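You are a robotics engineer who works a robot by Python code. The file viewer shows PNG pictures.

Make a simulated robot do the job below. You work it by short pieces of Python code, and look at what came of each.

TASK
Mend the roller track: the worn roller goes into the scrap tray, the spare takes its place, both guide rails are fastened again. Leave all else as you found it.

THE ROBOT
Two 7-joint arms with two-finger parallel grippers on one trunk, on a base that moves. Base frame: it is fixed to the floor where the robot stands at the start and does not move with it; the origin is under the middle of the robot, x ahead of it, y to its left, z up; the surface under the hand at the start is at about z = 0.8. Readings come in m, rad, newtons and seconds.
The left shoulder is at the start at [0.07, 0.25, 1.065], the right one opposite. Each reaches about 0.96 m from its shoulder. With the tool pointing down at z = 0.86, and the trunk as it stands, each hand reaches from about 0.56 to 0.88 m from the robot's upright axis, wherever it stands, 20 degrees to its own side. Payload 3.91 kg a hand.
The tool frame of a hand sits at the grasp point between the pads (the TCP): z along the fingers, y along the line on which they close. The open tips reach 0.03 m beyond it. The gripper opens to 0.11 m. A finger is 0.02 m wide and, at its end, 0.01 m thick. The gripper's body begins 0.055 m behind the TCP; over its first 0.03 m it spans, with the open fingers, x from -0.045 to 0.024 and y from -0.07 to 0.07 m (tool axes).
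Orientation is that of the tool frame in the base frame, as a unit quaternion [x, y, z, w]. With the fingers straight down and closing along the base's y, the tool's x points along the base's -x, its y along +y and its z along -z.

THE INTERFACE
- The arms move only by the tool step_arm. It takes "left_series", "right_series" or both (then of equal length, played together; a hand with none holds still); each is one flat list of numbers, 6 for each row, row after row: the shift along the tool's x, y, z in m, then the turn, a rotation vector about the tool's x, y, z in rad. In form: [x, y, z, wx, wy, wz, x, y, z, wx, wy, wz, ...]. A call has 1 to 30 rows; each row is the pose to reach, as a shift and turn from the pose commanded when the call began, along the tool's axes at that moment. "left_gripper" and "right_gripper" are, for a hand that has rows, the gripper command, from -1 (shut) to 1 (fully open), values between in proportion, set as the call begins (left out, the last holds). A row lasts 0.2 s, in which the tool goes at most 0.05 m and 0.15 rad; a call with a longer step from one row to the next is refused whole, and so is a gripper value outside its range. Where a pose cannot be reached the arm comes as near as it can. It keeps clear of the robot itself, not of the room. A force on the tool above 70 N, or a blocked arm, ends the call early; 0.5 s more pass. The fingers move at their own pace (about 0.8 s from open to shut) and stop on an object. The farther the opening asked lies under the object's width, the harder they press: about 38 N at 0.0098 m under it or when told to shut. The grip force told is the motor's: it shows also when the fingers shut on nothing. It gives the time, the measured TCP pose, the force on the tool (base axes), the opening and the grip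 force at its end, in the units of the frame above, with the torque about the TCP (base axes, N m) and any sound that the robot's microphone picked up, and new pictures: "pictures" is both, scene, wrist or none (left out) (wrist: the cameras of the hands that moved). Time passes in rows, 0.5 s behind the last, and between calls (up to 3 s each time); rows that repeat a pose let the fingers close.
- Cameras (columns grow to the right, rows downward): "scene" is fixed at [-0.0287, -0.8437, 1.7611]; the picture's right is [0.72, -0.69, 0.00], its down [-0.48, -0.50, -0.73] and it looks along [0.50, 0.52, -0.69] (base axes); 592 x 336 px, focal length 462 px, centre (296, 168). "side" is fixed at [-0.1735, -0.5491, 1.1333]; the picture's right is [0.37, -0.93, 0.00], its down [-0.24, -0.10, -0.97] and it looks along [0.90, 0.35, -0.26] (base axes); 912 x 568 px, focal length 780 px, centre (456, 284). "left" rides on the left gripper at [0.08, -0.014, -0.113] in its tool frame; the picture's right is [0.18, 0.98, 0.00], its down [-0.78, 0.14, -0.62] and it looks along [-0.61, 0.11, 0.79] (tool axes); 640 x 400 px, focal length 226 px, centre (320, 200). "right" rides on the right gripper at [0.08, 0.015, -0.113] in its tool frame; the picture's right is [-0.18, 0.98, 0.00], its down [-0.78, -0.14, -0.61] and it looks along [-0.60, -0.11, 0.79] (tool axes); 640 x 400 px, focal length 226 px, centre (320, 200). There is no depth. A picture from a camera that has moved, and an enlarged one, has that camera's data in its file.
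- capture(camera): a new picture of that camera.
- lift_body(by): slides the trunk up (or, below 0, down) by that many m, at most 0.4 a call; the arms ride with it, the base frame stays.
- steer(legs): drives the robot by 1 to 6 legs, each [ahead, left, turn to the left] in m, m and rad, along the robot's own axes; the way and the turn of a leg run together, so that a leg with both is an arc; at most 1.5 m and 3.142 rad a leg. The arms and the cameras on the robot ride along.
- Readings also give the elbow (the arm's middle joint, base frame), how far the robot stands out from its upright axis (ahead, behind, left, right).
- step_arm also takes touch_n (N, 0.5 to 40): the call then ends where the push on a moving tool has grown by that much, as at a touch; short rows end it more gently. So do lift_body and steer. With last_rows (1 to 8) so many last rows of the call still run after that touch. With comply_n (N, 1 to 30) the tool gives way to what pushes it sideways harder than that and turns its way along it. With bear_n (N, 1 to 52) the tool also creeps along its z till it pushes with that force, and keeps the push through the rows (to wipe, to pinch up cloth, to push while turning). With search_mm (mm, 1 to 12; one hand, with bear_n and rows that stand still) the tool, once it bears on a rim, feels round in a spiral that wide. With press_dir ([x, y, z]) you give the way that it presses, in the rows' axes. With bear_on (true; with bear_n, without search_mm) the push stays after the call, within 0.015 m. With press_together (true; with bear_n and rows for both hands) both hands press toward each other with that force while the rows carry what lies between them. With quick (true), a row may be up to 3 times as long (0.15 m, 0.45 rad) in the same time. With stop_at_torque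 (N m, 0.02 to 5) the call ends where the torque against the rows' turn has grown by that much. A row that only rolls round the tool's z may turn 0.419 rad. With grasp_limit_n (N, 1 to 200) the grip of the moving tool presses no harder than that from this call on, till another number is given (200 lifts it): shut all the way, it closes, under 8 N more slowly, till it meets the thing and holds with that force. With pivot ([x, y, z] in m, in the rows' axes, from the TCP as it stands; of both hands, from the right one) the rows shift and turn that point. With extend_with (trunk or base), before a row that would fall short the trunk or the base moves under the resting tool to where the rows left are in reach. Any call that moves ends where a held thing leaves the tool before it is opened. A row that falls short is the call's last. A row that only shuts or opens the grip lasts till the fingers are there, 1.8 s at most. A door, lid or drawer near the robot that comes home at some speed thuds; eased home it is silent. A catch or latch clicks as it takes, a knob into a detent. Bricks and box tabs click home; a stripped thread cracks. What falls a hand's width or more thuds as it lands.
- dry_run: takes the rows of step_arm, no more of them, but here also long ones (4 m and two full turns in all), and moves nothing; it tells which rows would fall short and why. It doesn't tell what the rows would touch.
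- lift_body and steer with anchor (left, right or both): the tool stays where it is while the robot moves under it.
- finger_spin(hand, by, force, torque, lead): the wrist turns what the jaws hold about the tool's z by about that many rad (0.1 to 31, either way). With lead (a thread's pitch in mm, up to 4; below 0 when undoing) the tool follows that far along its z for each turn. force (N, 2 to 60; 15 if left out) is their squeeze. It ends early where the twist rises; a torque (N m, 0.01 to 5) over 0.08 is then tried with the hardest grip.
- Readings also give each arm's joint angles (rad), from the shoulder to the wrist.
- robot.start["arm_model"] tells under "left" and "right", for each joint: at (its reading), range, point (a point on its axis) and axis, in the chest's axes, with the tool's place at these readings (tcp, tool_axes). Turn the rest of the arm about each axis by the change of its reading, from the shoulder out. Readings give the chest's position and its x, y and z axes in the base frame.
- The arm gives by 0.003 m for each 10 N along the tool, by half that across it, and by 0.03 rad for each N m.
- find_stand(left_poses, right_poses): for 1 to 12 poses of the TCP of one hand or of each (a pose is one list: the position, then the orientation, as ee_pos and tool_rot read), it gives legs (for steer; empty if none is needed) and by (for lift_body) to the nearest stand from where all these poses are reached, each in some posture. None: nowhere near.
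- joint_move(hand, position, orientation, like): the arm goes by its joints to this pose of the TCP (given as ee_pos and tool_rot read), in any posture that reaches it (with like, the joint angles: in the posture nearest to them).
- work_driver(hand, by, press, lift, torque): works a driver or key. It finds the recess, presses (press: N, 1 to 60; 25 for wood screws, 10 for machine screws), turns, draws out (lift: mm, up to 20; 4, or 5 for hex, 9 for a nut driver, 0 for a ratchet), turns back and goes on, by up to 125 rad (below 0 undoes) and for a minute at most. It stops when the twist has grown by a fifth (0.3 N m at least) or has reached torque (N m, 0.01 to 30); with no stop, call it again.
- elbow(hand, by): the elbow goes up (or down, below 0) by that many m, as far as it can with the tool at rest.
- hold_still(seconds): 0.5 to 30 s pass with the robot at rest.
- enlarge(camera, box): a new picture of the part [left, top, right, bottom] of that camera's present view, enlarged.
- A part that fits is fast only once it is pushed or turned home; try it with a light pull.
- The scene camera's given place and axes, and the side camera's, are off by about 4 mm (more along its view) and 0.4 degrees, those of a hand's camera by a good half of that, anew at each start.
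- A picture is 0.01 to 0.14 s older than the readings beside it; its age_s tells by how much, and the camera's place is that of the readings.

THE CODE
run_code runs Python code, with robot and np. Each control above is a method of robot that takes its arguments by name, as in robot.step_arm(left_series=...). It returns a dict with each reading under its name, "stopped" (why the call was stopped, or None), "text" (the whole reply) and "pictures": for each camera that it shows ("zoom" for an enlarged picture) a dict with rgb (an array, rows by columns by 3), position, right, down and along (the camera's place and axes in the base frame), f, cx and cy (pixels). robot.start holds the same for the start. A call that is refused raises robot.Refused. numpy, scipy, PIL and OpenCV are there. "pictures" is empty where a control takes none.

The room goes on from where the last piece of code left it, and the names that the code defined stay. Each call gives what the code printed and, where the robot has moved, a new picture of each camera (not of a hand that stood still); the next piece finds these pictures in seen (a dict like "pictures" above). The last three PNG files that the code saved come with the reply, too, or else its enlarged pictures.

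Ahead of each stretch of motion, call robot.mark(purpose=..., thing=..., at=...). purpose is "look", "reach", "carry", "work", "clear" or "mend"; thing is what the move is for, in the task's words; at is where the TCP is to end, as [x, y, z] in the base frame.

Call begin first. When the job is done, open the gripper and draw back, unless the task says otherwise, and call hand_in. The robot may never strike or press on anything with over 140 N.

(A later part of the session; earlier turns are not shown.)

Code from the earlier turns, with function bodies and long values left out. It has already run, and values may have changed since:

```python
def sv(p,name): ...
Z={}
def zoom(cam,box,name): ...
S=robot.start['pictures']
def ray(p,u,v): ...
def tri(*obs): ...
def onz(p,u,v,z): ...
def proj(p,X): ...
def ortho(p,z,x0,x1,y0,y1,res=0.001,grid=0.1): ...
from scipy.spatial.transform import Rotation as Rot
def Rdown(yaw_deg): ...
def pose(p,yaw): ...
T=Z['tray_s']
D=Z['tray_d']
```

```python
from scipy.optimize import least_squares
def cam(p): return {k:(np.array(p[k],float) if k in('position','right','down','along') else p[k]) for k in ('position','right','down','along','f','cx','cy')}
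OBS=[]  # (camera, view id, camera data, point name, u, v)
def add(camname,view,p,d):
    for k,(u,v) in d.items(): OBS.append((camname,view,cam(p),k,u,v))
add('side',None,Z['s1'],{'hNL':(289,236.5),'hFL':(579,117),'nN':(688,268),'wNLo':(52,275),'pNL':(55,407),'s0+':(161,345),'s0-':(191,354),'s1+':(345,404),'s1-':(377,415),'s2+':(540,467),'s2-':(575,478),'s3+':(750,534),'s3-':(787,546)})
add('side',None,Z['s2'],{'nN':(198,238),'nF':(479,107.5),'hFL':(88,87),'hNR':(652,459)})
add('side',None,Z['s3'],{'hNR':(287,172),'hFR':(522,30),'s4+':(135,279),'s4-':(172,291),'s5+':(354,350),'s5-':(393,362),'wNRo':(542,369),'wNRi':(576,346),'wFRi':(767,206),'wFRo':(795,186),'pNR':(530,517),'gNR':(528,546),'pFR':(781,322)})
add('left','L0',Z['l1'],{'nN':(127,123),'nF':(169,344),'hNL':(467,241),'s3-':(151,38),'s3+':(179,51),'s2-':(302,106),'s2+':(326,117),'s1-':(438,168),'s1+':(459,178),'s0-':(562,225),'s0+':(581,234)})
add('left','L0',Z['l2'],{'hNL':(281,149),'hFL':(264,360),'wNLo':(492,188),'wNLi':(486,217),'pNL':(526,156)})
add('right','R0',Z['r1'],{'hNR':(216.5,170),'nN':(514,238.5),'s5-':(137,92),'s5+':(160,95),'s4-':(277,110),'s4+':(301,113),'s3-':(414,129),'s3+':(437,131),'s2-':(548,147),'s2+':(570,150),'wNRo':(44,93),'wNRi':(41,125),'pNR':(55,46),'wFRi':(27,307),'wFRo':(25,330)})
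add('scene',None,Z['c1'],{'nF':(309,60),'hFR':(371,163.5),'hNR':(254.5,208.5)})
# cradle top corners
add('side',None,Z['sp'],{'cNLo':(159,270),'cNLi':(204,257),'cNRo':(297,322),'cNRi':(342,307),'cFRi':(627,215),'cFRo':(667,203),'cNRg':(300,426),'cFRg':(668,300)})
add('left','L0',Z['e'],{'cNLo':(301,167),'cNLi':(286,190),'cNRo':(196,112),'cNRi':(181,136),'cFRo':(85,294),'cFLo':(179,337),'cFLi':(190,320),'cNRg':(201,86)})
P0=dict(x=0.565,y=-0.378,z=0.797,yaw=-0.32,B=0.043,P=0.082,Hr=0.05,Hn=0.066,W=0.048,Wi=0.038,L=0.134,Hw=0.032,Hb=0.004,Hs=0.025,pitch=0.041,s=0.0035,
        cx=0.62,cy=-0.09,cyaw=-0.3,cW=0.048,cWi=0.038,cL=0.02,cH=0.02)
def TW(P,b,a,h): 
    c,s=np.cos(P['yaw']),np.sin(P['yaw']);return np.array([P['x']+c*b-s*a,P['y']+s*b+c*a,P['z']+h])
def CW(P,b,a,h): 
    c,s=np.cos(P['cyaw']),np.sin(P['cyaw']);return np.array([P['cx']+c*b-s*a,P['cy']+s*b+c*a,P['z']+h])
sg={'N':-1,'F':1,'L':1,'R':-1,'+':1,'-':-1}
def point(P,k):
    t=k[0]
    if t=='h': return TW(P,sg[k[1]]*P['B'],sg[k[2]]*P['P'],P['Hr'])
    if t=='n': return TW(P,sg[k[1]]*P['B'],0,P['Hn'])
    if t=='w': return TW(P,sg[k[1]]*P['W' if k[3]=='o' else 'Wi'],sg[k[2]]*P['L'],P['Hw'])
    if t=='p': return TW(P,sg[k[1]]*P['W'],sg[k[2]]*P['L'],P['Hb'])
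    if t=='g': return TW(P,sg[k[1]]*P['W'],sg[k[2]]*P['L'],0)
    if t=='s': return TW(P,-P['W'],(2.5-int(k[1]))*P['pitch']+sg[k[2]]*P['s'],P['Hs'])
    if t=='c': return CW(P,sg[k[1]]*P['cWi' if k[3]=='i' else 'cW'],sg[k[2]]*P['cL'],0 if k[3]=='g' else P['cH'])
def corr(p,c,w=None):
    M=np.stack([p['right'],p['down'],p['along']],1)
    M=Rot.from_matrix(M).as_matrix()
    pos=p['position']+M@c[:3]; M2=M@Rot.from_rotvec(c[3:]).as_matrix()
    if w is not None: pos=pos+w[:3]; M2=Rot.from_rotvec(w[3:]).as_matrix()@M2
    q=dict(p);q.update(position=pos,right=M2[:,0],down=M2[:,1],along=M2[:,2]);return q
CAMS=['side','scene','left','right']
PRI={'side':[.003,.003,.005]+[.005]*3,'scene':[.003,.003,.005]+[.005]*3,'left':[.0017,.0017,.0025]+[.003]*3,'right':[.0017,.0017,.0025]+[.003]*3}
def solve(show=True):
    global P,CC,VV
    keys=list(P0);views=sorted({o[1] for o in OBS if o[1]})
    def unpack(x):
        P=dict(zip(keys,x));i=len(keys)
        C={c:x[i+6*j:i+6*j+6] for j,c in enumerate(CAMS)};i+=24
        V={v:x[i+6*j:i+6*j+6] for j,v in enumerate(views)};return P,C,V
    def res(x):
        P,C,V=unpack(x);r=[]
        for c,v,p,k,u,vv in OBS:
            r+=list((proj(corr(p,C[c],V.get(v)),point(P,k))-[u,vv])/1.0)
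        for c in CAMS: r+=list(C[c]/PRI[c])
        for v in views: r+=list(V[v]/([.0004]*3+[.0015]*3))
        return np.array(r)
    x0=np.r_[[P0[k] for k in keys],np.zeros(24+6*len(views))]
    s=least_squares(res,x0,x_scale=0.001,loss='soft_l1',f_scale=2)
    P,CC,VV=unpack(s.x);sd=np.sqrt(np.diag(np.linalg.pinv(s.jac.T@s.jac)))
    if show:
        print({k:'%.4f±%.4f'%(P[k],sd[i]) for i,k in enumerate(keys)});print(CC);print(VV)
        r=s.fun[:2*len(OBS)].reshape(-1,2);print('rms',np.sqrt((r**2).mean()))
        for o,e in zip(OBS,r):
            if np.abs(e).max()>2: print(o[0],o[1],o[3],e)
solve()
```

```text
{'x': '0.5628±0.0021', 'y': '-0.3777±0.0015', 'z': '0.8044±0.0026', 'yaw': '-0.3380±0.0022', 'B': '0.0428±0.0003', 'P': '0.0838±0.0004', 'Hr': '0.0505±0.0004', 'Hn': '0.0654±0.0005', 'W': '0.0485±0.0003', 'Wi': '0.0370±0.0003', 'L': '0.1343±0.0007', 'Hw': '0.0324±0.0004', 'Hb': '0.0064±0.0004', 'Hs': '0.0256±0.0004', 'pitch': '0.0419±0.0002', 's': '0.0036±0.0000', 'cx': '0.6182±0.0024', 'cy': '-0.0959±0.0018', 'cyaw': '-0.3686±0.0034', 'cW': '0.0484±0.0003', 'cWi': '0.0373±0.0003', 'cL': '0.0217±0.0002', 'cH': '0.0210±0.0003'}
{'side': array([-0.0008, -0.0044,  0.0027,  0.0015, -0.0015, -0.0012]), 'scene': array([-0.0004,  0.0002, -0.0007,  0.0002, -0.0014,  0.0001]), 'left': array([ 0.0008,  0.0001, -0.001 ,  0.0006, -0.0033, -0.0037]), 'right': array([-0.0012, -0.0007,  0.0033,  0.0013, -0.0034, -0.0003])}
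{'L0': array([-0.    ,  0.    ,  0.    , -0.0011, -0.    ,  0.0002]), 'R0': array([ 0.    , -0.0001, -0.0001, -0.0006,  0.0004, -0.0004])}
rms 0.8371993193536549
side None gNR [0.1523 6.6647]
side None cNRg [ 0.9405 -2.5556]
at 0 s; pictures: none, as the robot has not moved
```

```python
st=robot.start
for h in ('left','right'):
    R=Rot.from_quat(st[h+'_tool_rot']);p=S[h]
    print(h,R.inv().apply(p['position']-st[h+'_ee_pos']),R.inv().apply(p['right']),R.inv().apply(p['along']))
r=robot.capture(camera='right');print(r.keys());print(r['text']);print(cam(r['pictures']['right']))
def row(p0,Rr0,p,R): return list(Rr0.inv().apply(np.array(p)-p0))+list((Rr0.inv()*R).as_rotvec())
YAW=np.degrees(P['yaw'])
def test(h,poses,stand=(0,0,0),state=None):
    state=state or st
    Rb=Rot.from_euler('z',stand[2]);rows=[]
    for p,R in poses:
        pp=Rb.inv().apply(np.array(p)-[stand[0],stand[1],0]);RR=Rb.inv()*R
        rows+=row(np.array(state[h+'_ee_pos']),Rot.from_quat(state[h+'_tool_rot']),pp,RR)
    try: print(h,robot.dry_run(**{h+'_series':[float(x) for x in rows]})['text'])
    except robot.Refused as e: print('refused',e)
def W(b,a,z):
    p=TW(P,b,a,0);p[2]=z;return p
stand=(0.07,-0.03,-0.34)
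test('left',[((0.494,-0.08,0.996),Rdown(0)),((0.58,0.02,0.98),Rdown(YAW)),(W(0,-0.021,0.92),Rdown(YAW)),(W(0,-0.021,0.845),Rdown(YAW)),(W(0,-0.021,0.92),Rdown(YAW)),((0.6,-0.05,0.93),Rdown(YAW)),((0.76,0.26,0.92),Rdown(YAW)),((0.9,0.225,0.90),Rdown(YAW)),((0.9,0.225,0.845),Rdown(YAW))],stand)
test('left',[((0.494,-0.08,0.996),Rdown(0)),((0.618,-0.096,0.9),Rdown(YAW)),((0.618,-0.096,0.836),Rdown(YAW))],stand)
for dy in (90,-90):
    test('right',[((0.389,-0.428,0.99),Rdown(0)),(W(-.043,0,0.93),Rdown(YAW)),(W(-.043,0,0.88),Rdown(YAW)),(W(-.088,-0.02,0.83),Rdown(YAW)),(W(-.043,0,0.92),Rdown(YAW+dy)),(W(-.043,0,0.865),Rdown(YAW+dy)),(W(-.135,0.125,0.835),Rdown(YAW+dy)),(W(.043,0,0.865),Rdown(YAW+dy)),(W(-.05,-0.25,0.98),Rdown(YAW+dy))],stand)
```

```text
left [ 0.0786 -0.0159 -0.1135] [0.1778 0.9841 0.0008] [-0.6068  0.1089  0.7874]
right [ 0.0798  0.0164 -0.1144] [-0.179   0.9839 -0.0014] [-0.6053 -0.109   0.7885]
dict_keys(['stopped', 'text', 'taken', 'pictures'])
taken
{'position': array([ 0.309 , -0.4118,  1.1043]), 'right': array([0.179 , 0.9839, 0.001 ]), 'down': array([ 0.7768, -0.1419,  0.6135]), 'along': array([ 0.6037, -0.109 , -0.7897]), 'f': 226.0, 'cx': 320.0, 'cy': 200.0}
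left every row is in reach
left every row is in reach
right right hand would fall short: row 2, 3, 4, 5, 6, 7, 8 (row 2: the arm would meet the other arm; short by 0.024 m and 0.052 rad; another posture of the arm reaches the last pose; with extend_with the robot looks for a place from which the rows are in reach)
right right hand would fall short: row 2, 3, 4, 5, 6, 7, 8 (row 2: the arm would meet the other arm; short by 0.024 m and 0.052 rad; another posture of the arm reaches the last pose; with extend_with the robot looks for a place from which the rows are in reach)
at 0 s; pictures: scene, side
```

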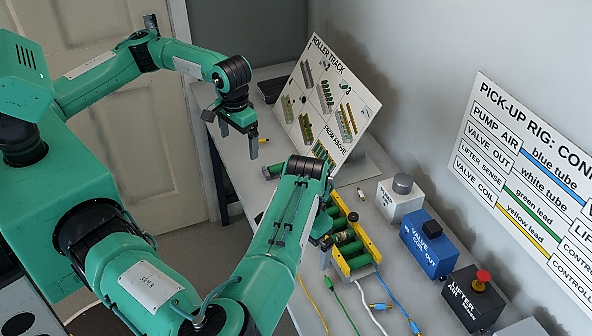

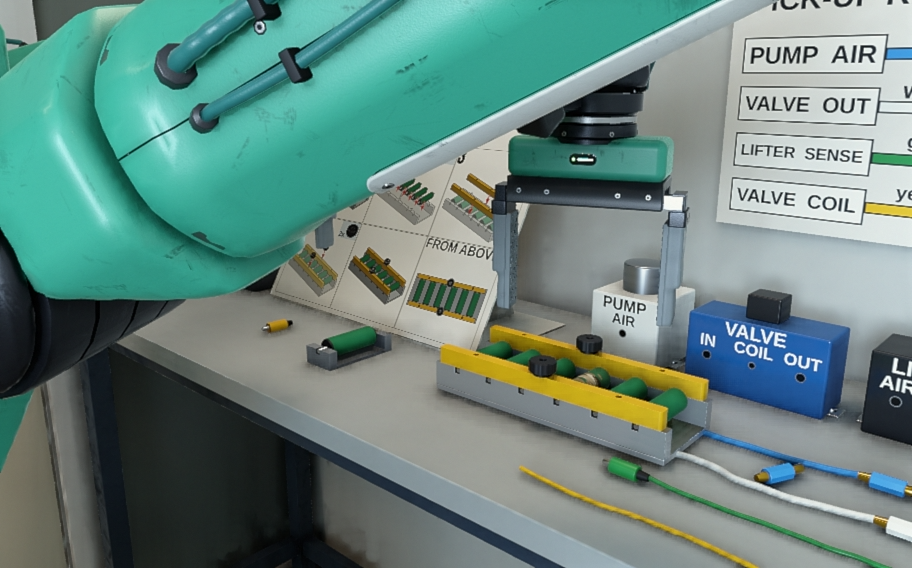

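```python
def test2(d,stand=(0,0,0),state=None):
    state=state or st
    Rb=Rot.from_euler('z',stand[2]);kw={};n=max(len(v) for v in d.values())
    for h,poses in d.items():
        rows=[];poses=list(poses)+[poses[-1]]*(n-len(poses))
        for p,R in poses:
            pp=Rb.inv().apply(np.array(p)-[stand[0],stand[1],0]);RR=Rb.inv()*R
            rows+=row(np.array(state[h+'_ee_pos']),Rot.from_quat(state[h+'_tool_rot']),pp,RR)
        kw[h+'_series']=[float(x) for x in rows]
    try: print(robot.dry_run(**kw)['text'])
    except robot.Refused as e: print('refused',e)
for dy in (90,-90):
    test2({'left':[((0.494,-0.08,0.996),Rdown(0)),((0.60,0.05,0.98),Rdown(YAW))],
      'right':[((0.389,-0.428,0.99),Rdown(0)),(W(-.043,0,0.93),Rdown(YAW)),(W(-.043,0,0.88),Rdown(YAW)),(W(-.088,-0.02,0.83),Rdown(YAW)),(W(-.043,0,0.92),Rdown(YAW+dy)),(W(-.043,0,0.865),Rdown(YAW+dy)),(W(-.135,0.125,0.835),Rdown(YAW+dy)),(W(.043,0,0.865),Rdown(YAW+dy)),(W(-.05,-0.25,0.98),Rdown(YAW+dy))]},stand)
```

```text
right hand would fall short: row 7, 8 (row 7: joint 1, 2 at its end (1 is at the shoulder); short by 0.124 m and 0.0 rad; another posture of the arm reaches the last pose; with extend_with the robot looks for a place from which the rows are in reach)
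right hand would fall short: row 7, 8 (row 7: joint 1, 2 at its end (1 is at the shoulder); short by 0.124 m and 0.0 rad; another posture of the arm reaches the last pose; with extend_with the robot looks for a place from which the rows are in reach)
at 0 s; pictures: scene, side
```

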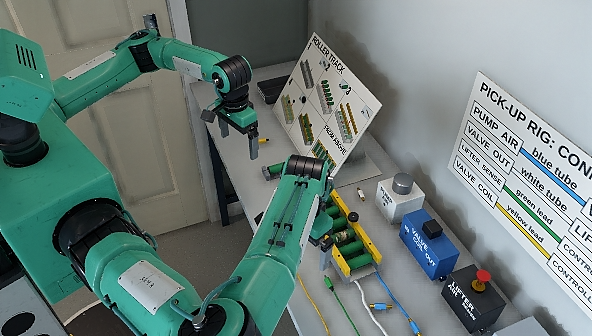

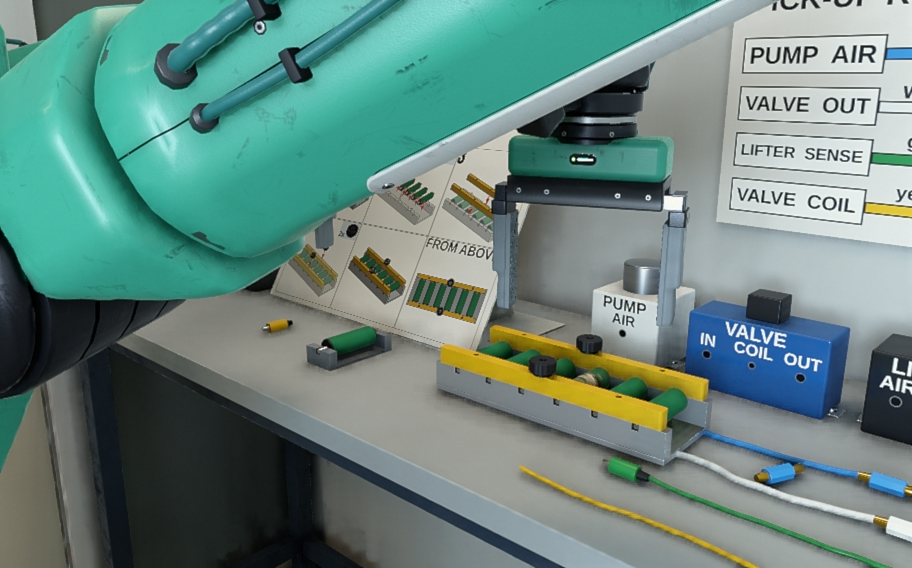

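```python
AM=robot.start['arm_model']
def fk(h,q,allp=False):
    m=AM[h];R=np.eye(3);t=np.zeros(3);pts=[]
    for i in range(7):
        pt=np.array(m['point'][i]);ax=np.array(m['axis'][i]);ax=ax/np.linalg.norm(ax)
        pts.append(R@pt+t)
        Ri=Rot.from_rotvec(ax*(q[i]-m['at'][i])).as_matrix()
        t=R@(pt-Ri@pt)+t;R=R@Ri
    p=R@np.array(m['tcp'])+t;M=R@np.array(m['tool_axes']).T
    return (p,M,pts) if allp else (p,M)
def ik(h,p,R,q0,stand=(0,0,0),zc=1.062,w=0.002):
    Rb=Rot.from_euler('z',stand[2]);pp=Rb.inv().apply(np.array(p)-[stand[0],stand[1],zc])-[0.005,-0.003,0];RR=(Rb.inv()*R)
    rg=np.array(AM[h]['range']);mid=rg.mean(1);hw=(rg[:,1]-rg[:,0])/2
    def f(q):
        a,M=fk(h,q);return np.r_[(a-pp)*3,(RR.inv()*Rot.from_matrix(M)).as_rotvec(),w*((q-mid)/hw)**5*10,w*(q-q0)]
    s=least_squares(f,np.clip(q0,rg[:,0]+1e-3,rg[:,1]-1e-3),bounds=(rg[:,0],rg[:,1]))
    q=s.x;el=Rb.apply(fk(h,q,True)[2][3])+[stand[0],stand[1],zc]
    return q,np.linalg.norm(s.fun[:6]),np.minimum(q-rg[:,0],rg[:,1]-q).min(),el
tg=[(W(-.043,0,0.88),YAW),(W(.043,0,0.88),YAW),(W(-.088,-0.02,0.83),YAW),(W(-.135,0.125,0.835),YAW-90),(W(.043,0,0.865),YAW-90),(W(-.05,-0.25,0.98),YAW-90)]
for sd in [(0,0,0),(0.07,-0.03,-0.34),(0.12,-0.05,-0.15),(0.14,-0.06,0),(0.11,-0.03,-0.25)]:
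    print(sd)
    for q0 in [np.array(st['right_joint angles']),np.array([1.67,0.9,1.36,1.9,1.45,-1.6,0])]:
        for p,y in tg:
            q,e,m,el=ik('right',p,Rdown(y),q0,sd);print('  ',q.round(2),'%.4f %.2f'%(e,m),el.round(2))
        print()
    for p,y in [(W(0,-0.021,0.845),YAW),((0.618,-0.096,0.836),YAW),((0.89,0.225,0.845),YAW)]:
        q,e,m,el=ik('left',p,Rdown(y),np.array(st['left_joint angles']),sd);print(' L',q.round(2),'%.4f %.2f'%(e,m),el.round(2))
```

```text
(0, 0, 0)
   [-0.76  2.22  0.51  1.96  1.91 -1.09  1.04] 0.0003 0.34 [ 0.25 -0.56  1.23]
   [-0.9   2.32  0.58  1.66  2.02 -1.11  0.84] 0.0005 0.25 [ 0.29 -0.53  1.23]
   [-0.74  2.18  0.38  2.1   1.77 -0.97  1.14] 0.0002 0.39 [ 0.24 -0.57  1.22]
   [-0.87  2.57  0.56  2.12  1.9  -0.82  3.  ] 0.0205 0.00 [ 0.34 -0.46  1.27]
   [-0.91  2.34  0.54  1.66  2.03 -1.07  2.4 ] 0.0005 0.23 [ 0.3  -0.53  1.23]
   [ 0.13  2.02 -0.26  1.8   1.99 -1.38  2.  ] 0.0001 0.55 [ 0.06 -0.61  1.23]

   [ 1.68  1.17 -1.69  1.95  1.61 -1.54  1.12] 0.0001 0.47 [ 0.24 -0.61  1.08]
   [ 1.68  1.04 -1.71  1.66  1.62 -1.53  0.95] 0.0001 0.48 [ 0.28 -0.58  1.09]
   [ 1.45  1.27 -1.56  2.1   1.49 -1.5   1.17] 0.0001 0.42 [ 0.2  -0.62  1.05]
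   [ 0.25 -0.4   0.12  2.13 -0.56 -2.01  1.5 ] 0.3713 0.00 [ 0.18 -0.09  0.71]
   [ 1.11 -0.4   0.95  1.66 -1.15 -2.    0.88] 0.0014 0.00 [ 0.41 -0.11  0.91]
   [ 2.   -0.1   1.72  1.8  -1.98 -1.39  0.28] 0.0002 0.30 [ 0.43 -0.23  1.23]

 L [ 1.5  -0.4  -1.57  0.96 -1.64  1.41 -2.11] 0.3059 0.00 [0.43 0.08 1.04]
 L [ 1.61  0.03 -1.74  1.26 -1.48  1.43 -2.26] 0.0002 0.43 [0.47 0.24 1.08]
 L [ 1.56  0.25 -1.65  0.62 -1.57  1.43 -3.  ] 0.2204 0.00 [0.46 0.33 1.06]
(0.07, -0.03, -0.34)
   [-1.07  2.54  0.95  1.92  1.87 -1.15  1.13] 0.0014 0.02 [ 0.27 -0.59  1.22]
   [-1.15  2.57  1.01  1.69  1.9  -1.2   0.95] 0.0601 0.00 [ 0.28 -0.58  1.19]
   [-1.07  2.51  0.83  2.07  1.76 -1.02  1.23] 0.0013 0.06 [ 0.25 -0.6   1.21]
   [-1.15  2.57  1.06  2.17  1.75 -1.06  3.  ] 0.2224 0.00 [ 0.28 -0.58  1.2 ]
   [-1.15  2.57  0.97  1.7   1.9  -1.16  2.52] 0.0738 0.00 [ 0.28 -0.58  1.19]
   [-0.57  2.15  0.52  1.84  2.02 -1.34  2.09] 0.0001 0.41 [ 0.07 -0.64  1.25]

   [ 1.72  0.72 -1.74  1.92  1.65 -1.47  1.19] 0.0001 0.54 [ 0.26 -0.62  1.11]
   [ 1.69  0.61 -1.73  1.63  1.67 -1.48  1.  ] 0.0001 0.53 [ 0.3 -0.6  1.1]
   [ 1.58  0.81 -1.71  2.07  1.52 -1.45  1.26] 0.0001 0.44 [ 0.23 -0.64  1.06]
   [ 1.    0.36 -1.07  2.05  1.18 -2.01  3.  ] 0.0413 0.00 [ 0.31 -0.51  0.87]
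   [ 1.69  0.61 -1.76  1.62  1.66 -1.44  2.57] 0.0003 0.43 [ 0.3 -0.6  1.1]
   [ 1.42 -0.4   1.1   1.79 -1.52 -2.01  0.22] 0.0650 0.00 [ 0.45 -0.28  1.02]

 L [ 1.6  -0.16 -1.7   1.15 -1.49  1.47 -1.84] 0.0003 0.24 [ 0.56 -0.02  1.07]
 L [ 1.65  0.61 -1.77  1.88 -1.55  1.41 -1.88] 0.0000 0.60 [0.61 0.27 1.09]
 L [ 1.58  0.95 -1.67  1.13 -1.53  1.49 -2.95] 0.0009 0.05 [0.56 0.4  1.06]
(0.12, -0.05, -0.15)
   [-0.82  2.31  0.69  2.24  1.81 -1.07  1.32] 0.0004 0.25 [ 0.32 -0.62  1.24]
   [-0.91  2.37  0.72  1.98  1.9  -1.09  1.11] 0.0006 0.19 [ 0.35 -0.61  1.23]
   [-0.84  2.29  0.55  2.37  1.62 -0.96  1.45] 0.0006 0.14 [ 0.32 -0.63  1.23]
   [-0.94  2.57  0.78  2.27  1.91 -0.89  3.  ] 0.2112 0.00 [ 0.4  -0.55  1.25]
   [-0.91  2.4   0.67  1.98  1.9  -1.04  2.68] 0.0008 0.17 [ 0.36 -0.6   1.24]
   [ 0.25  2.05 -0.26  2.11  1.98 -1.35  2.13] 0.0001 0.40 [ 0.07 -0.65  1.24]

   [ 1.72  1.04 -1.72  2.24  1.62 -1.5   1.38] 0.0002 0.28 [ 0.31 -0.67  1.09]
   [ 1.71  0.96 -1.73  1.98  1.63 -1.5   1.2 ] 0.0001 0.51 [ 0.34 -0.65  1.09]
   [ 1.52  1.13 -1.66  2.37  1.46 -1.49  1.43] 0.0006 0.14 [ 0.28 -0.68  1.05]
   [ 0.73  0.59 -0.87  2.3   1.12 -2.01  3.  ] 0.1892 0.00 [ 0.35 -0.55  0.82]
   [ 0.61 -0.4   0.42  1.9  -0.73 -2.01  1.11] 0.3528 0.00 [ 0.4  -0.19  0.77]
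   [ 2.4  -0.24  2.06  2.11 -2.24 -1.04  0.29] 0.0006 0.16 [ 0.43 -0.27  1.35]

 L [ 1.56 -0.36 -1.64  1.15 -1.56  1.51 -1.82] 0.0012 0.04 [ 0.56 -0.02  1.06]
 L [ 1.67  0.41 -1.78  1.9  -1.54  1.38 -1.85] 0.0000 0.62 [0.61 0.27 1.09]
 L [ 1.59  0.77 -1.68  1.17 -1.52  1.49 -2.93] 0.0009 0.08 [0.56 0.41 1.07]
(0.14, -0.06, 0)
   [-0.59  2.13  0.45  2.41  1.74 -1.1   1.42] 0.0007 0.11 [ 0.34 -0.64  1.24]
   [-0.69  2.18  0.49  2.16  1.83 -1.09  1.21] 0.0002 0.36 [ 0.37 -0.63  1.24]
   [-0.64  2.1   0.31  2.51  1.53 -1.    1.54] 0.0173 0.00 [ 0.35 -0.65  1.22]
   [-0.69  2.57  0.49  2.41  2.02 -0.7   3.  ] 0.2367 0.00 [ 0.44 -0.52  1.31]
   [-0.66  2.27  0.39  2.16  1.86 -0.97  2.77] 0.0008 0.24 [ 0.38 -0.61  1.26]
   [ 0.81  2.16 -0.79  2.23  1.95 -1.42  2.11] 0.0002 0.29 [ 0.06 -0.65  1.22]

   [ 1.67  1.28 -1.66  2.41  1.6  -1.55  1.46] 0.0008 0.11 [ 0.34 -0.69  1.08]
   [ 1.68  1.21 -1.68  2.16  1.6  -1.54  1.28] 0.0001 0.36 [ 0.36 -0.68  1.08]
   [ 1.35  1.36 -1.52  2.51  1.43 -1.52  1.49] 0.0171 0.00 [ 0.31 -0.7   1.04]
   [ 0.45  0.72 -0.62  2.47  1.06 -2.01  3.  ] 0.2484 0.00 [ 0.36 -0.56  0.79]
   [ 1.04 -0.4   1.02  1.97 -1.22 -2.01  0.56] 0.3328 0.00 [ 0.54 -0.17  0.88]
   [ 2.   -0.18  1.56  2.23 -1.97 -1.39 -0.1 ] 0.0004 0.22 [ 0.57 -0.26  1.23]

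 L [ 1.49 -0.4  -1.57  1.26 -1.65  1.53 -1.82] 0.1077 0.00 [0.57 0.02 1.03]
 L [ 1.67  0.25 -1.78  1.84 -1.52  1.37 -1.9 ] 0.0000 0.64 [0.6  0.27 1.1 ]
 L [ 1.58  0.57 -1.67  1.09 -1.52  1.49 -2.97] 0.0010 0.04 [0.55 0.39 1.06]
(0.11, -0.03, -0.25)
   [-0.92  2.4   0.79  2.12  1.85 -1.09  1.21] 0.0006 0.17 [ 0.29 -0.6   1.24]
   [-1.02  2.47  0.83  1.85  1.92 -1.13  1.02] 0.0010 0.10 [ 0.33 -0.59  1.22]
   [-0.93  2.37  0.66  2.26  1.68 -0.97  1.33] 0.0006 0.19 [ 0.28 -0.61  1.23]
   [-1.13  2.57  0.99  2.19  1.81 -1.05  3.  ] 0.1725 0.00 [ 0.37 -0.56  1.2 ]
   [-1.02  2.48  0.8   1.85  1.91 -1.09  2.59] 0.0011 0.08 [ 0.33 -0.58  1.22]
   [-0.14  2.04  0.12  1.99  1.99 -1.35  2.1 ] 0.0001 0.52 [ 0.07 -0.64  1.24]

   [ 1.72  0.92 -1.73  2.12  1.63 -1.49  1.28] 0.0001 0.39 [ 0.29 -0.65  1.1 ]
   [ 1.71  0.82 -1.73  1.85  1.65 -1.49  1.1 ] 0.0001 0.52 [ 0.32 -0.63  1.1 ]
   [ 1.55  1.01 -1.69  2.26  1.48 -1.47  1.34] 0.0002 0.26 [ 0.25 -0.66  1.06]
   [ 0.86  0.52 -0.97  2.22  1.17 -2.01  3.  ] 0.1242 0.00 [ 0.34 -0.53  0.84]
   [ 1.69  0.82 -1.75  1.85  1.63 -1.46  2.67] 0.0004 0.33 [ 0.32 -0.63  1.1 ]
   [ 1.58 -0.4   1.29  1.99 -1.7  -1.83  0.05] 0.0015 0.00 [ 0.51 -0.25  1.07]

 L [ 1.57 -0.29 -1.66  1.14 -1.53  1.49 -1.8 ] 0.0008 0.12 [ 0.57 -0.02  1.06]
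 L [ 1.66  0.49 -1.78  1.91 -1.55  1.39 -1.81] 0.0000 0.60 [0.63 0.27 1.09]
 L [ 1.59  0.89 -1.69  1.24 -1.53  1.48 -2.88] 0.0007 0.12 [0.57 0.42 1.07]
at 0 s; pictures: none, as the robot has not moved
```

```python
robot.mark(purpose='reach',thing='roller track',at=[0.522,-0.363,0.96])
r=robot.steer(legs=[[0.094,-0.015,-0.33]],anchor='left')
print(r['text']);cur=r
```

```text
clock: 3.4
left_ee_pos: [0.4921, -0.0811, 0.9976]
left_tool_rot: [0.001, 1.0, 0.0, 0.002]
left_contact_force: [0.0, 0.6, 0.8]
left_ft_torque: [-0.06, 0.01, 0.02]
left_finger_gap: 0.11
left_grasp_force: 0.1
left_joint angles: [1.655, 0.553, -1.276, 2.204, -1.314, 1.801, -1.121]
left_elbow: [0.6302, 0.2525, 1.099]
right_ee_pos: [0.3175, -0.5627, 0.9901]
right_tool_rot: [0.166, 0.986, 0.001, -0.002]
right_contact_force: [0.1, -0.1, 0.0]
right_ft_torque: [0.01, 0.02, 0.01]
right_finger_gap: 0.11
right_grasp_force: 0.1
right_joint angles: [0.119, 2.025, -0.021, 2.215, 1.998, -1.388, 0.572]
right_elbow: [-0.0431, -0.6279, 1.2393]
trunk travel left (down, up): [-0.5, 0.44]
robot x, y, heading: [0.0877, -0.0282, -0.331]
stands out: [0.496, 0.29, 0.518, 0.698]
chest position: [0.0918, -0.0319, 1.0641]
chest axes: [[0.945, -0.3271, -0.0027], [0.3272, 0.945, 0.0012], [0.0022, -0.002, 1.0]]
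at 3 s; pictures: scene, right, side
```

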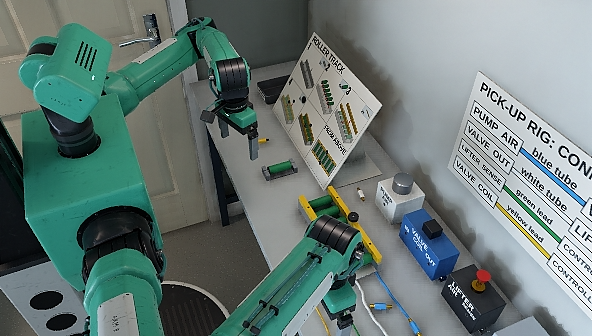

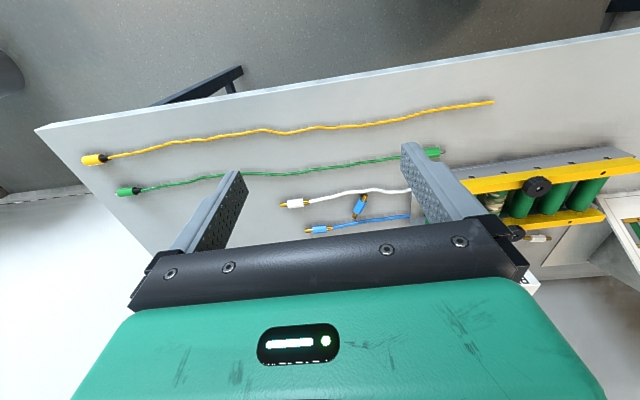

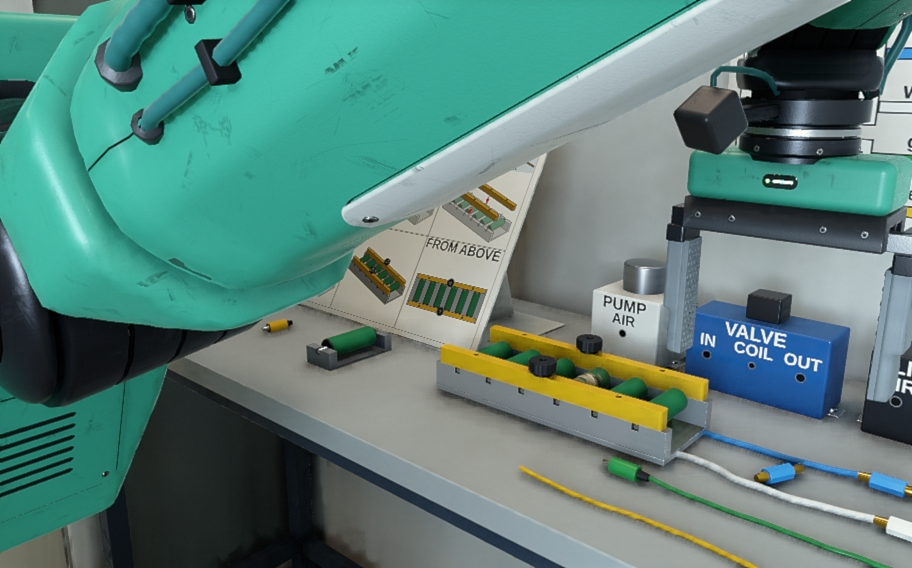

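```python
st1=cur
zoom('right',[460,135,620,245],'r2')
zoom('side',[660,150,912,310],'sf2')
zoom('scene',[255,150,365,230],'c2')
for h in ('left','right'):
    R=Rot.from_quat(cur[h+'_tool_rot']);p=robot.capture(camera=h)['pictures'][h]
    print(h,R.inv().apply(p['position']-cur[h+'_ee_pos']),R.inv().apply(p['right']),R.inv().apply(p['along']),p['position'])
```

```text
left [ 0.0791 -0.0148 -0.1124] [ 0.1777  0.984  -0.0016] [-0.6052  0.1106  0.7883] [ 0.4125 -0.0957  1.1097]
right [ 0.0799  0.0156 -0.1127] [-0.1784  0.984  -0.0008] [-0.6067 -0.1094  0.7874] [ 0.2475 -0.5221  1.1032]
at 3 s; pictures: r2.png, sf2.png, c2.png
```

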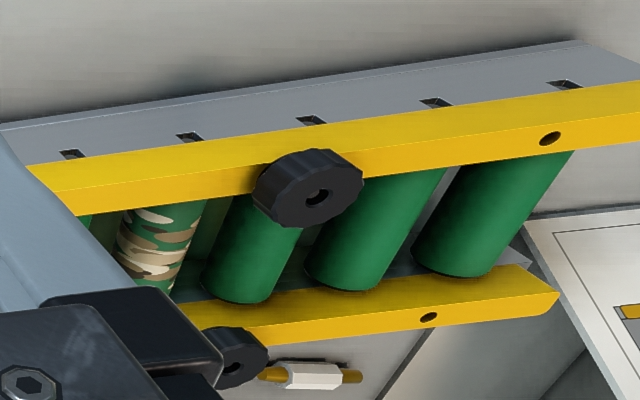

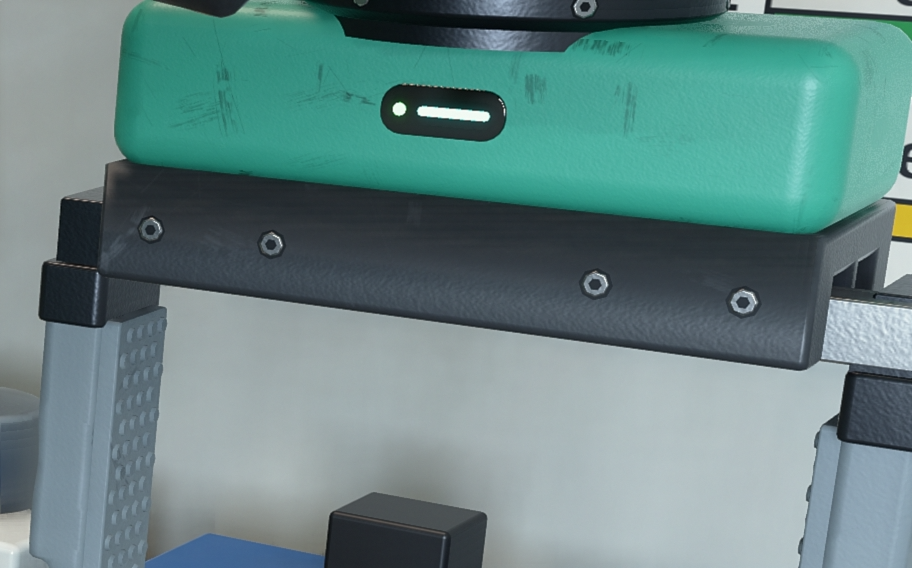

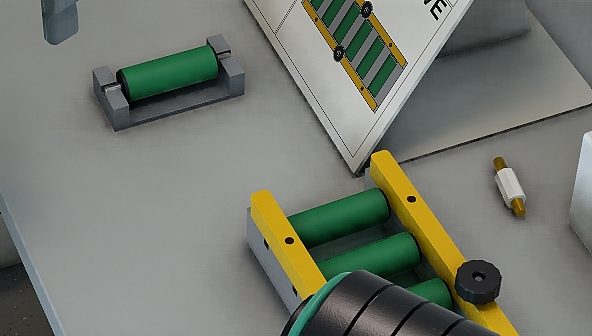

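```python
zoom('right',[130,160,322,290],'rg1')
zoom('right',[330,130,522,265],'rg2')
zoom('left',[0,60,210,195],'l3')
```

```text
at 3 s; pictures: rg1.png, rg2.png, l3.png
```

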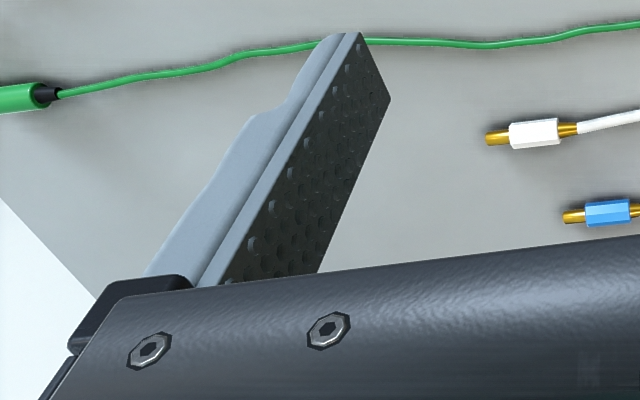

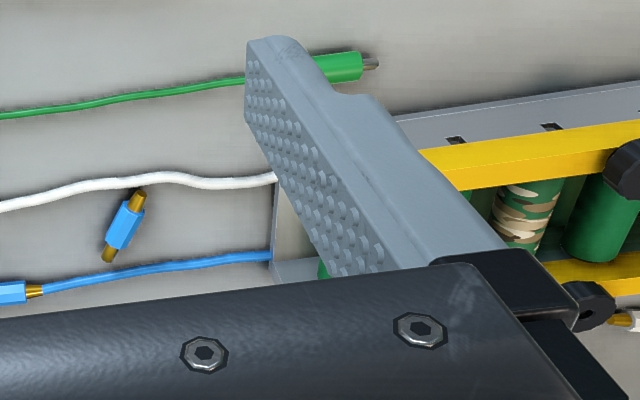

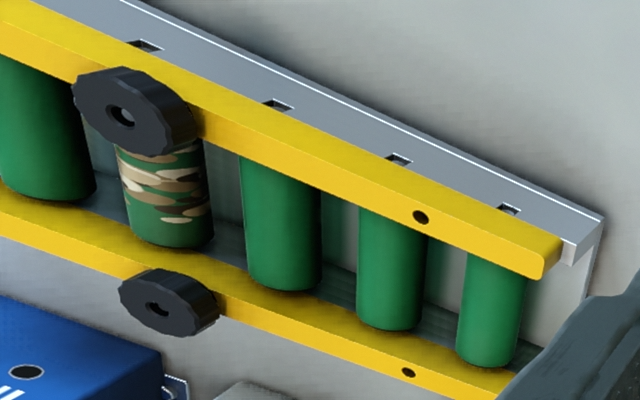

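```python
def mount(h):
    s=1 if h=='right' else -1
    rt=np.array([-s*0.1785,0.9839,0]);al=np.array([-0.6055,-s*0.1098,0.7882]);dn=np.cross(al,rt)
    return np.array([0.0798,s*0.0145,-0.113]),Rot.from_matrix(np.stack([rt,dn,al],1))
def toolpose(h,r,p=None):
    p=p or robot.capture(camera=h)['pictures'][h]
    mp,mR=mount(h);Rc=Rot.from_matrix(np.stack([p['right'],p['down'],p['along']],1))*mR.inv()
    R=Rot.concatenate([Rc,Rot.from_quat(r[h+'_tool_rot'])]).mean()
    return ((np.array(p['position'])-R.apply(mp))+np.array(r[h+'_ee_pos']))/2,R
TV={'L0':toolpose('left',st,S['left']),'R0':toolpose('right',st,S['right']),'L1':toolpose('left',cur),'R1':toolpose('right',cur)}
add('right','R1',Z['r2'],{'nN':(317,197),'hNL':(550,138.5),'hFL':(428,317),'s4-':(59,150),'s4+':(79,148),'s3-':(175,134),'s3+':(195,131),'s2-':(295,117),'s2+':(316,114),'s1-':(419,99),'s1+':(439,96),'s0-':(546,82),'s0+':(568,79)})
add('left','L1',Z['l3'],{'nN':(121,114),'nF':(156,308),'hNL':(421,217.5),'hFL':(408,372.5),'wNLo':(577,246),'wNLi':(572,265),'pNL':(601,222),'s3-':(140,39),'s3+':(164,50)})
add('scene',None,Z['c2'],{'hNL':(289.5,240.5),'hFL':(411.5,199),'nF':(479.5,277),'cNLo':(93,70),'cNRo':(113,110),'cFRo':(245,72),'cFLo':(220,33),'cNRg':(115,132)})
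add('side','R0',Z['sf'],{'tA+':(193,70),'tB+':(289,75),'tB-':(534,90),'tA-':(639,96)})
add('side','R1',Z['sf2'],{'tA+':(150,229),'tB+':(271,244),'tB-':(595,284),'tA-':(743,302)})
add('right','R1',Z['rg1'],{'tA-':(148,351),'tB-':(328,331),'f+-':(360,32),'f--':(391,99)})
add('right','R1',Z['rg2'],{'tA+':(421,331),'tB+':(204,355),'f++':(247,41),'f-+':(244,118)})
P0.update(cz=0.8,tx=0.018,tz=-0.063,tA=0.046,tB=0.025,fx=0.01,fy=0.055,fz=0.03)
PP={'fx':(0.0095,0.001),'fy':(0.0555,0.001),'fz':(0.03,0.0007)}
def CW(P,b,a,h): 
    c,s=np.cos(P['cyaw']),np.sin(P['cyaw']);return np.array([P['cx']+c*b-s*a,P['cy']+s*b+c*a,P['cz']+h])
def tpoint(P,k):
    if k[0]=='t': return np.array([P['tx'],sg[k[2]]*P[k[:2]],P['tz']])
    return np.array([sg[k[1]]*P['fx'],sg[k[2]]*P['fy'],P['fz']])
MNT={h:(mount(h)[0],mount(h)[1].as_matrix()) for h in ('left','right')}
def handcam(h,tp,tR,c):
    mp,mR=MNT[h];M=tR@mR
    return tp+tR@mp+M@c[:3],M@Rot.from_rotvec(c[3:]).as_matrix()
FIX={c:(np.array(S[c]['position']),Rot.from_matrix(np.stack([S[c]['right'],S[c]['down'],S[c]['along']],1)).as_matrix()) for c in('side','scene')}
def fixcam(n,c):
    p,M=FIX[n];return p+M@c[:3],M@Rot.from_rotvec(c[3:]).as_matrix()
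def solve(show=True):
    global P,CC,VV
    keys=list(P0);views=sorted({o[1] for o in OBS if o[1]})
    def unpack(x):
        P=dict(zip(keys,x));i=len(keys)
        C={c:x[i+6*j:i+6*j+6] for j,c in enumerate(CAMS)};i+=24
        V={v:x[i+6*j:i+6*j+6] for j,v in enumerate(views)};return P,C,V
    def res(x):
        P,C,V=unpack(x);r=[];cache={}
        TT={v:(TV[v][0]+V[v][:3],(Rot.from_rotvec(V[v][3:])*TV[v][1]).as_matrix()) for v in views}
        for c,v,p,k,u,vv in OBS:
            if (c,v) not in cache: cache[c,v]=fixcam(c,C[c]) if c in FIX else handcam(c,*TT[v],C[c])
            o,M=cache[c,v]
            X=TT[v][0]+TT[v][1]@tpoint(P,k) if k[0] in 'tf' else point(P,k)
            d=M.T@(X-o);w=2.0 if k[0] in 'fg' else 1
            r+=[(p['cx']+p['f']*d[0]/d[2]-u)/w,(p['cy']+p['f']*d[1]/d[2]-vv)/w]
        for c in CAMS: r+=list(C[c]/PRI[c])
        for v in views: r+=list(V[v]/([.0005]*3+[.0015]*3))
        for k,(m,s) in PP.items(): r.append((P[k]-m)/s)
        return np.array(r)
    x0=np.r_[[P.get(k,P0[k]) for k in keys],np.zeros(24+6*len(views))]
    s=least_squares(res,x0,x_scale=0.001,loss='soft_l1',f_scale=2)
    P,CC,VV=unpack(s.x);sd=np.sqrt(np.diag(np.linalg.pinv(s.jac.T@s.jac)))
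    if show:
        print({k:'%.4f±%.4f'%(P[k],sd[i]) for i,k in enumerate(keys)});print(CC);print(VV)
        r=s.fun[:2*len(OBS)].reshape(-1,2);print('rms',np.sqrt((r**2).mean()))
        for o,e in zip(OBS,r):
            if np.abs(e).max()>2: print(o[0],o[1],o[3],e)
solve()
stand=(0.0877,-0.0282,-0.332)
print(ik('right',W(-P['B'],0,0.96),Rdown(YAW),np.array([2.05,0.8,-2.05,1.95,1.85,-1.3,1.2]),stand,w=0.004))
```

```text
{'x': '0.5635±0.0014', 'y': '-0.3763±0.0006', 'z': '0.8027±0.0017', 'yaw': '-0.3365±0.0016', 'B': '0.0430±0.0002', 'P': '0.0842±0.0003', 'Hr': '0.0495±0.0004', 'Hn': '0.0643±0.0004', 'W': '0.0488±0.0002', 'Wi': '0.0373±0.0002', 'L': '0.1350±0.0005', 'Hw': '0.0313±0.0004', 'Hb': '0.0052±0.0004', 'Hs': '0.0244±0.0004', 'pitch': '0.0421±0.0001', 's': '0.0036±0.0000', 'cx': '0.6199±0.0017', 'cy': '-0.0926±0.0014', 'cyaw': '-0.3653±0.0030', 'cW': '0.0488±0.0002', 'cWi': '0.0377±0.0002', 'cL': '0.0218±0.0001', 'cH': '0.0215±0.0002', 'cz': '0.8003±0.0018', 'tx': '0.0240±0.0008', 'tz': '-0.0647±0.0012', 'tA': '0.0460±0.0002', 'tB': '0.0252±0.0001', 'fx': '0.0098±0.0003', 'fy': '0.0560±0.0005', 'fz': '0.0298±0.0007'}
{'side': array([-0.0021, -0.003 ,  0.0006,  0.0007, -0.002 , -0.0024]), 'scene': array([-0.0008, -0.0011,  0.0032, -0.0024, -0.0018, -0.0039]), 'left': array([ 0.0014,  0.0005, -0.0005,  0.0009,  0.0004, -0.0028]), 'right': array([ 0.0006, -0.0028,  0.0031, -0.0004, -0.0016, -0.0023])}
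{'L0': array([-0.0001,  0.0002,  0.0003, -0.0013, -0.0002, -0.0001]), 'L1': array([ 0.0001, -0.0001, -0.0003,  0.0007,  0.0004,  0.0006]), 'R0': array([ 0.0003, -0.0005, -0.0002,  0.0003, -0.0001, -0.0008]), 'R1': array([-0.0004,  0.0003,  0.0001, -0.0004, -0.    ,  0.0006])}
rms 0.5770188870150685
right R1 nN [2.1153 0.1215]
(array([ 1.9607,  0.7395, -1.8202,  1.9577,  1.8463, -1.4826,  1.1761]), np.float64(0.00027107246274654965), np.float64(0.5245151100966499), array([ 0.2579, -0.6191,  1.177 ]))
at 3 s; pictures: none, as the robot has not moved
```

```python
YAW=np.degrees(P['yaw'])
qa=np.array(cur['right_joint angles'])
for q0 in ([2.05,0.8,-2.05,1.95,1.85,-1.3,1.2],[2.25,0.8,-2.2,1.95,2.0,-1.2,1.2]):
    qb,e,m,el=ik('right',W(-P['B'],0,0.95),Rdown(YAW),np.array(q0),stand,w=0.01)
    print(qb,el)
    for t in np.linspace(0,1,7):
        p,M=fk('right',qa+(qb-qa)*t);print(Rot.from_euler('z',stand[2]).apply(p)+[stand[0],stand[1],1.062],M[:,2])
```

```text
[ 1.9363  0.7423 -1.8165  1.9639  1.8238 -1.4746  1.181 ] [ 0.2596 -0.6205  1.1698]
[ 0.3112 -0.5554  0.9915] [ 0.0038 -0.0026 -1.    ]
[ 0.3127 -0.5676  0.9601] [ 0.0473  0.1969 -0.9793]
[ 0.3469 -0.5455  0.9282] [ 0.047   0.3627 -0.9308]
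[ 0.4003 -0.4967  0.9128] [-0.0031  0.4471 -0.8945]
[ 0.4526 -0.4355  0.9157] [-0.0665  0.4165 -0.9067]
[ 0.4917 -0.3822  0.9291] [-0.0802  0.2613 -0.962 ]
[ 0.5193 -0.3576  0.9498] [ 0.0008  0.0011 -1.    ]
[ 1.9403  0.7415 -1.8214  1.9639  1.8258 -1.4715  1.1802] [ 0.2594 -0.6203  1.1709]
[ 0.3112 -0.5554  0.9915] [ 0.0038 -0.0026 -1.    ]
[ 0.3127 -0.5675  0.9601] [ 0.0475  0.1976 -0.9792]
[ 0.3471 -0.5453  0.9281] [ 0.0472  0.3639 -0.9303]
[ 0.4006 -0.4963  0.9128] [-0.0031  0.4485 -0.8938]
[ 0.4528 -0.4349  0.9158] [-0.0668  0.4176 -0.9062]
[ 0.4918 -0.3817  0.9291] [-0.0805  0.2619 -0.9618]
[ 0.5193 -0.3576  0.9498] [ 0.0008  0.0011 -1.    ]
at 3 s; pictures: none, as the robot has not moved
```

```python
def fl(x): return [float(v) for v in x]
robot.mark(purpose='reach',thing='thumb nut of the near guide rail',at=fl(W(-P['B'],0,0.886)))
tp=W(-P['B'],0,0.96)
r=robot.joint_move(hand='right',position=fl(tp),orientation=fl(Rdown(YAW).as_quat()),like=[2.05,0.78,-1.9,1.96,1.9,-1.45,1.18])
print(tp);print(r['text']);cur=r
CMD={'right':(tp,Rdown(YAW)),'left':TV['L1']}
```

```text
[ 0.5229 -0.3621  0.96  ]
clock: 8.7
left_ee_pos: [0.4936, -0.0798, 0.9965]
left_tool_rot: [0.002, 1.0, -0.001, 0.002]
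left_contact_force: [-0.1, 0.2, -0.3]
left_ft_torque: [-0.02, -0.04, -0.02]
left_finger_gap: 0.11
left_grasp_force: 0.0
left_joint angles: [1.653, 0.552, -1.272, 2.206, -1.312, 1.803, -1.117]
left_elbow: [0.6316, 0.2516, 1.0998]
right_ee_pos: [0.523, -0.3628, 0.9598]
right_tool_rot: [0.166, 0.986, 0.001, -0.002]
right_contact_force: [-0.1, -1.3, 0.3]
right_ft_torque: [-0.01, 0.01, 0.0]
right_finger_gap: 0.11
right_grasp_force: 0.0
right_joint angles: [1.981, 0.738, -1.838, 1.969, 1.854, -1.47, 1.176]
right_elbow: [0.2554, -0.6207, 1.1822]
trunk travel left (down, up): [-0.5, 0.44]
robot x, y, heading: [0.0876, -0.0281, -0.331]
stands out: [0.57, 0.29, 0.519, 0.582]
chest position: [0.0928, -0.0312, 1.0638]
chest axes: [[0.945, -0.327, -0.0038], [0.327, 0.945, 0.0003], [0.0035, -0.0016, 1.0]]
at 9 s; pictures: scene, right, side
```

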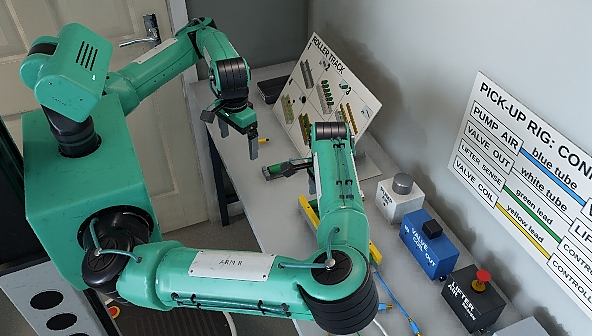

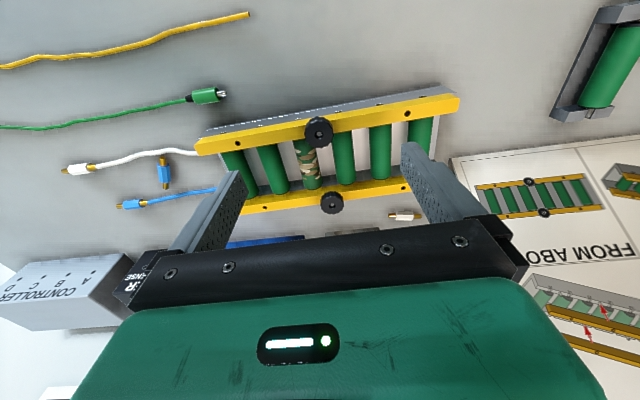

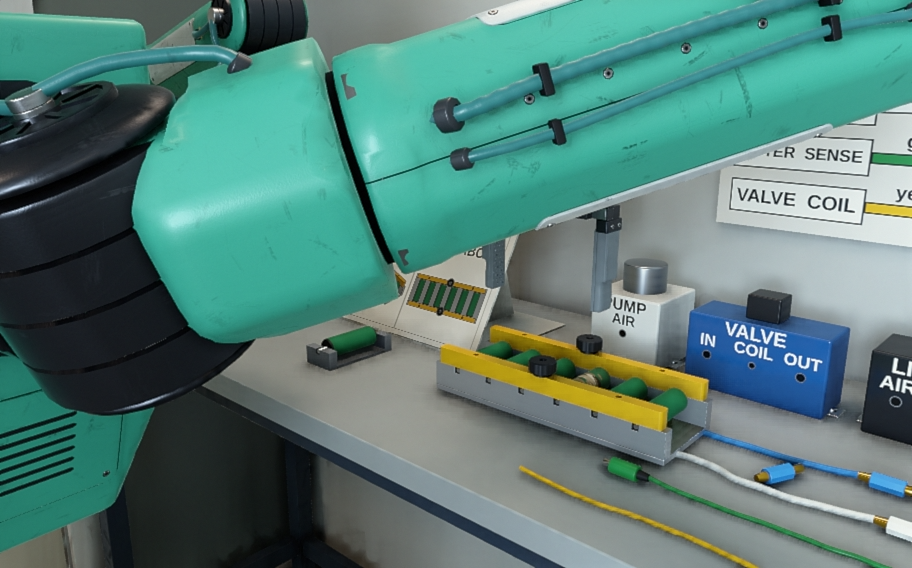

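```python
TV['R2']=toolpose('right',cur)
zoom('right',[190,105,370,225],'r3')
zoom('right',[290,75,470,220],'r4')
zoom('side',[465,200,640,320],'sf3')
def view(camname,p,v=None,T=None):
    q=cam(p)
    if camname in FIX: o,M=fixcam(camname,CC[camname])
    else:
        T=T or tool(v); o,M=handcam(camname,T[0],T[1].as_matrix(),CC[camname])
    q.update(position=o,right=M[:,0],down=M[:,1],along=M[:,2]);return q
def tool(v):
    w=VV.get(v,np.zeros(6));return TV[v][0]+w[:3],Rot.from_rotvec(w[3:])*TV[v][1]
for n in('r3','r4'):
    print({k:proj(view('right',Z[n],'R2'),point(P,k)).round(1) for k in ['nN','nF','hNL','hNR','hFL','hFR','wNLo','pNL']})
```

```text
{'nN': array([453.7,  98.2]), 'nF': array([497.3, 335.3]), 'hNL': array([749.4,  27. ]), 'hNR': array([181.6, 126.4]), 'hFL': array([734.3, 275.8]), 'hFR': array([272.1, 340.7]), 'wNLo': array([912.7, -44.5]), 'pNL': array([872.7, -64. ])}
{'nN': array([154.9, 164. ]), 'nF': array([190.9, 360.2]), 'hNL': array([399.6, 105.1]), 'hNR': array([-70.3, 187.3]), 'hFL': array([387. , 310.9]), 'hFR': array([  4.6, 364.6]), 'wNLo': array([534.7,  45.9]), 'pNL': array([501.6,  29.8])}
at 9 s; pictures: r3.png, r4.png, sf3.png
```

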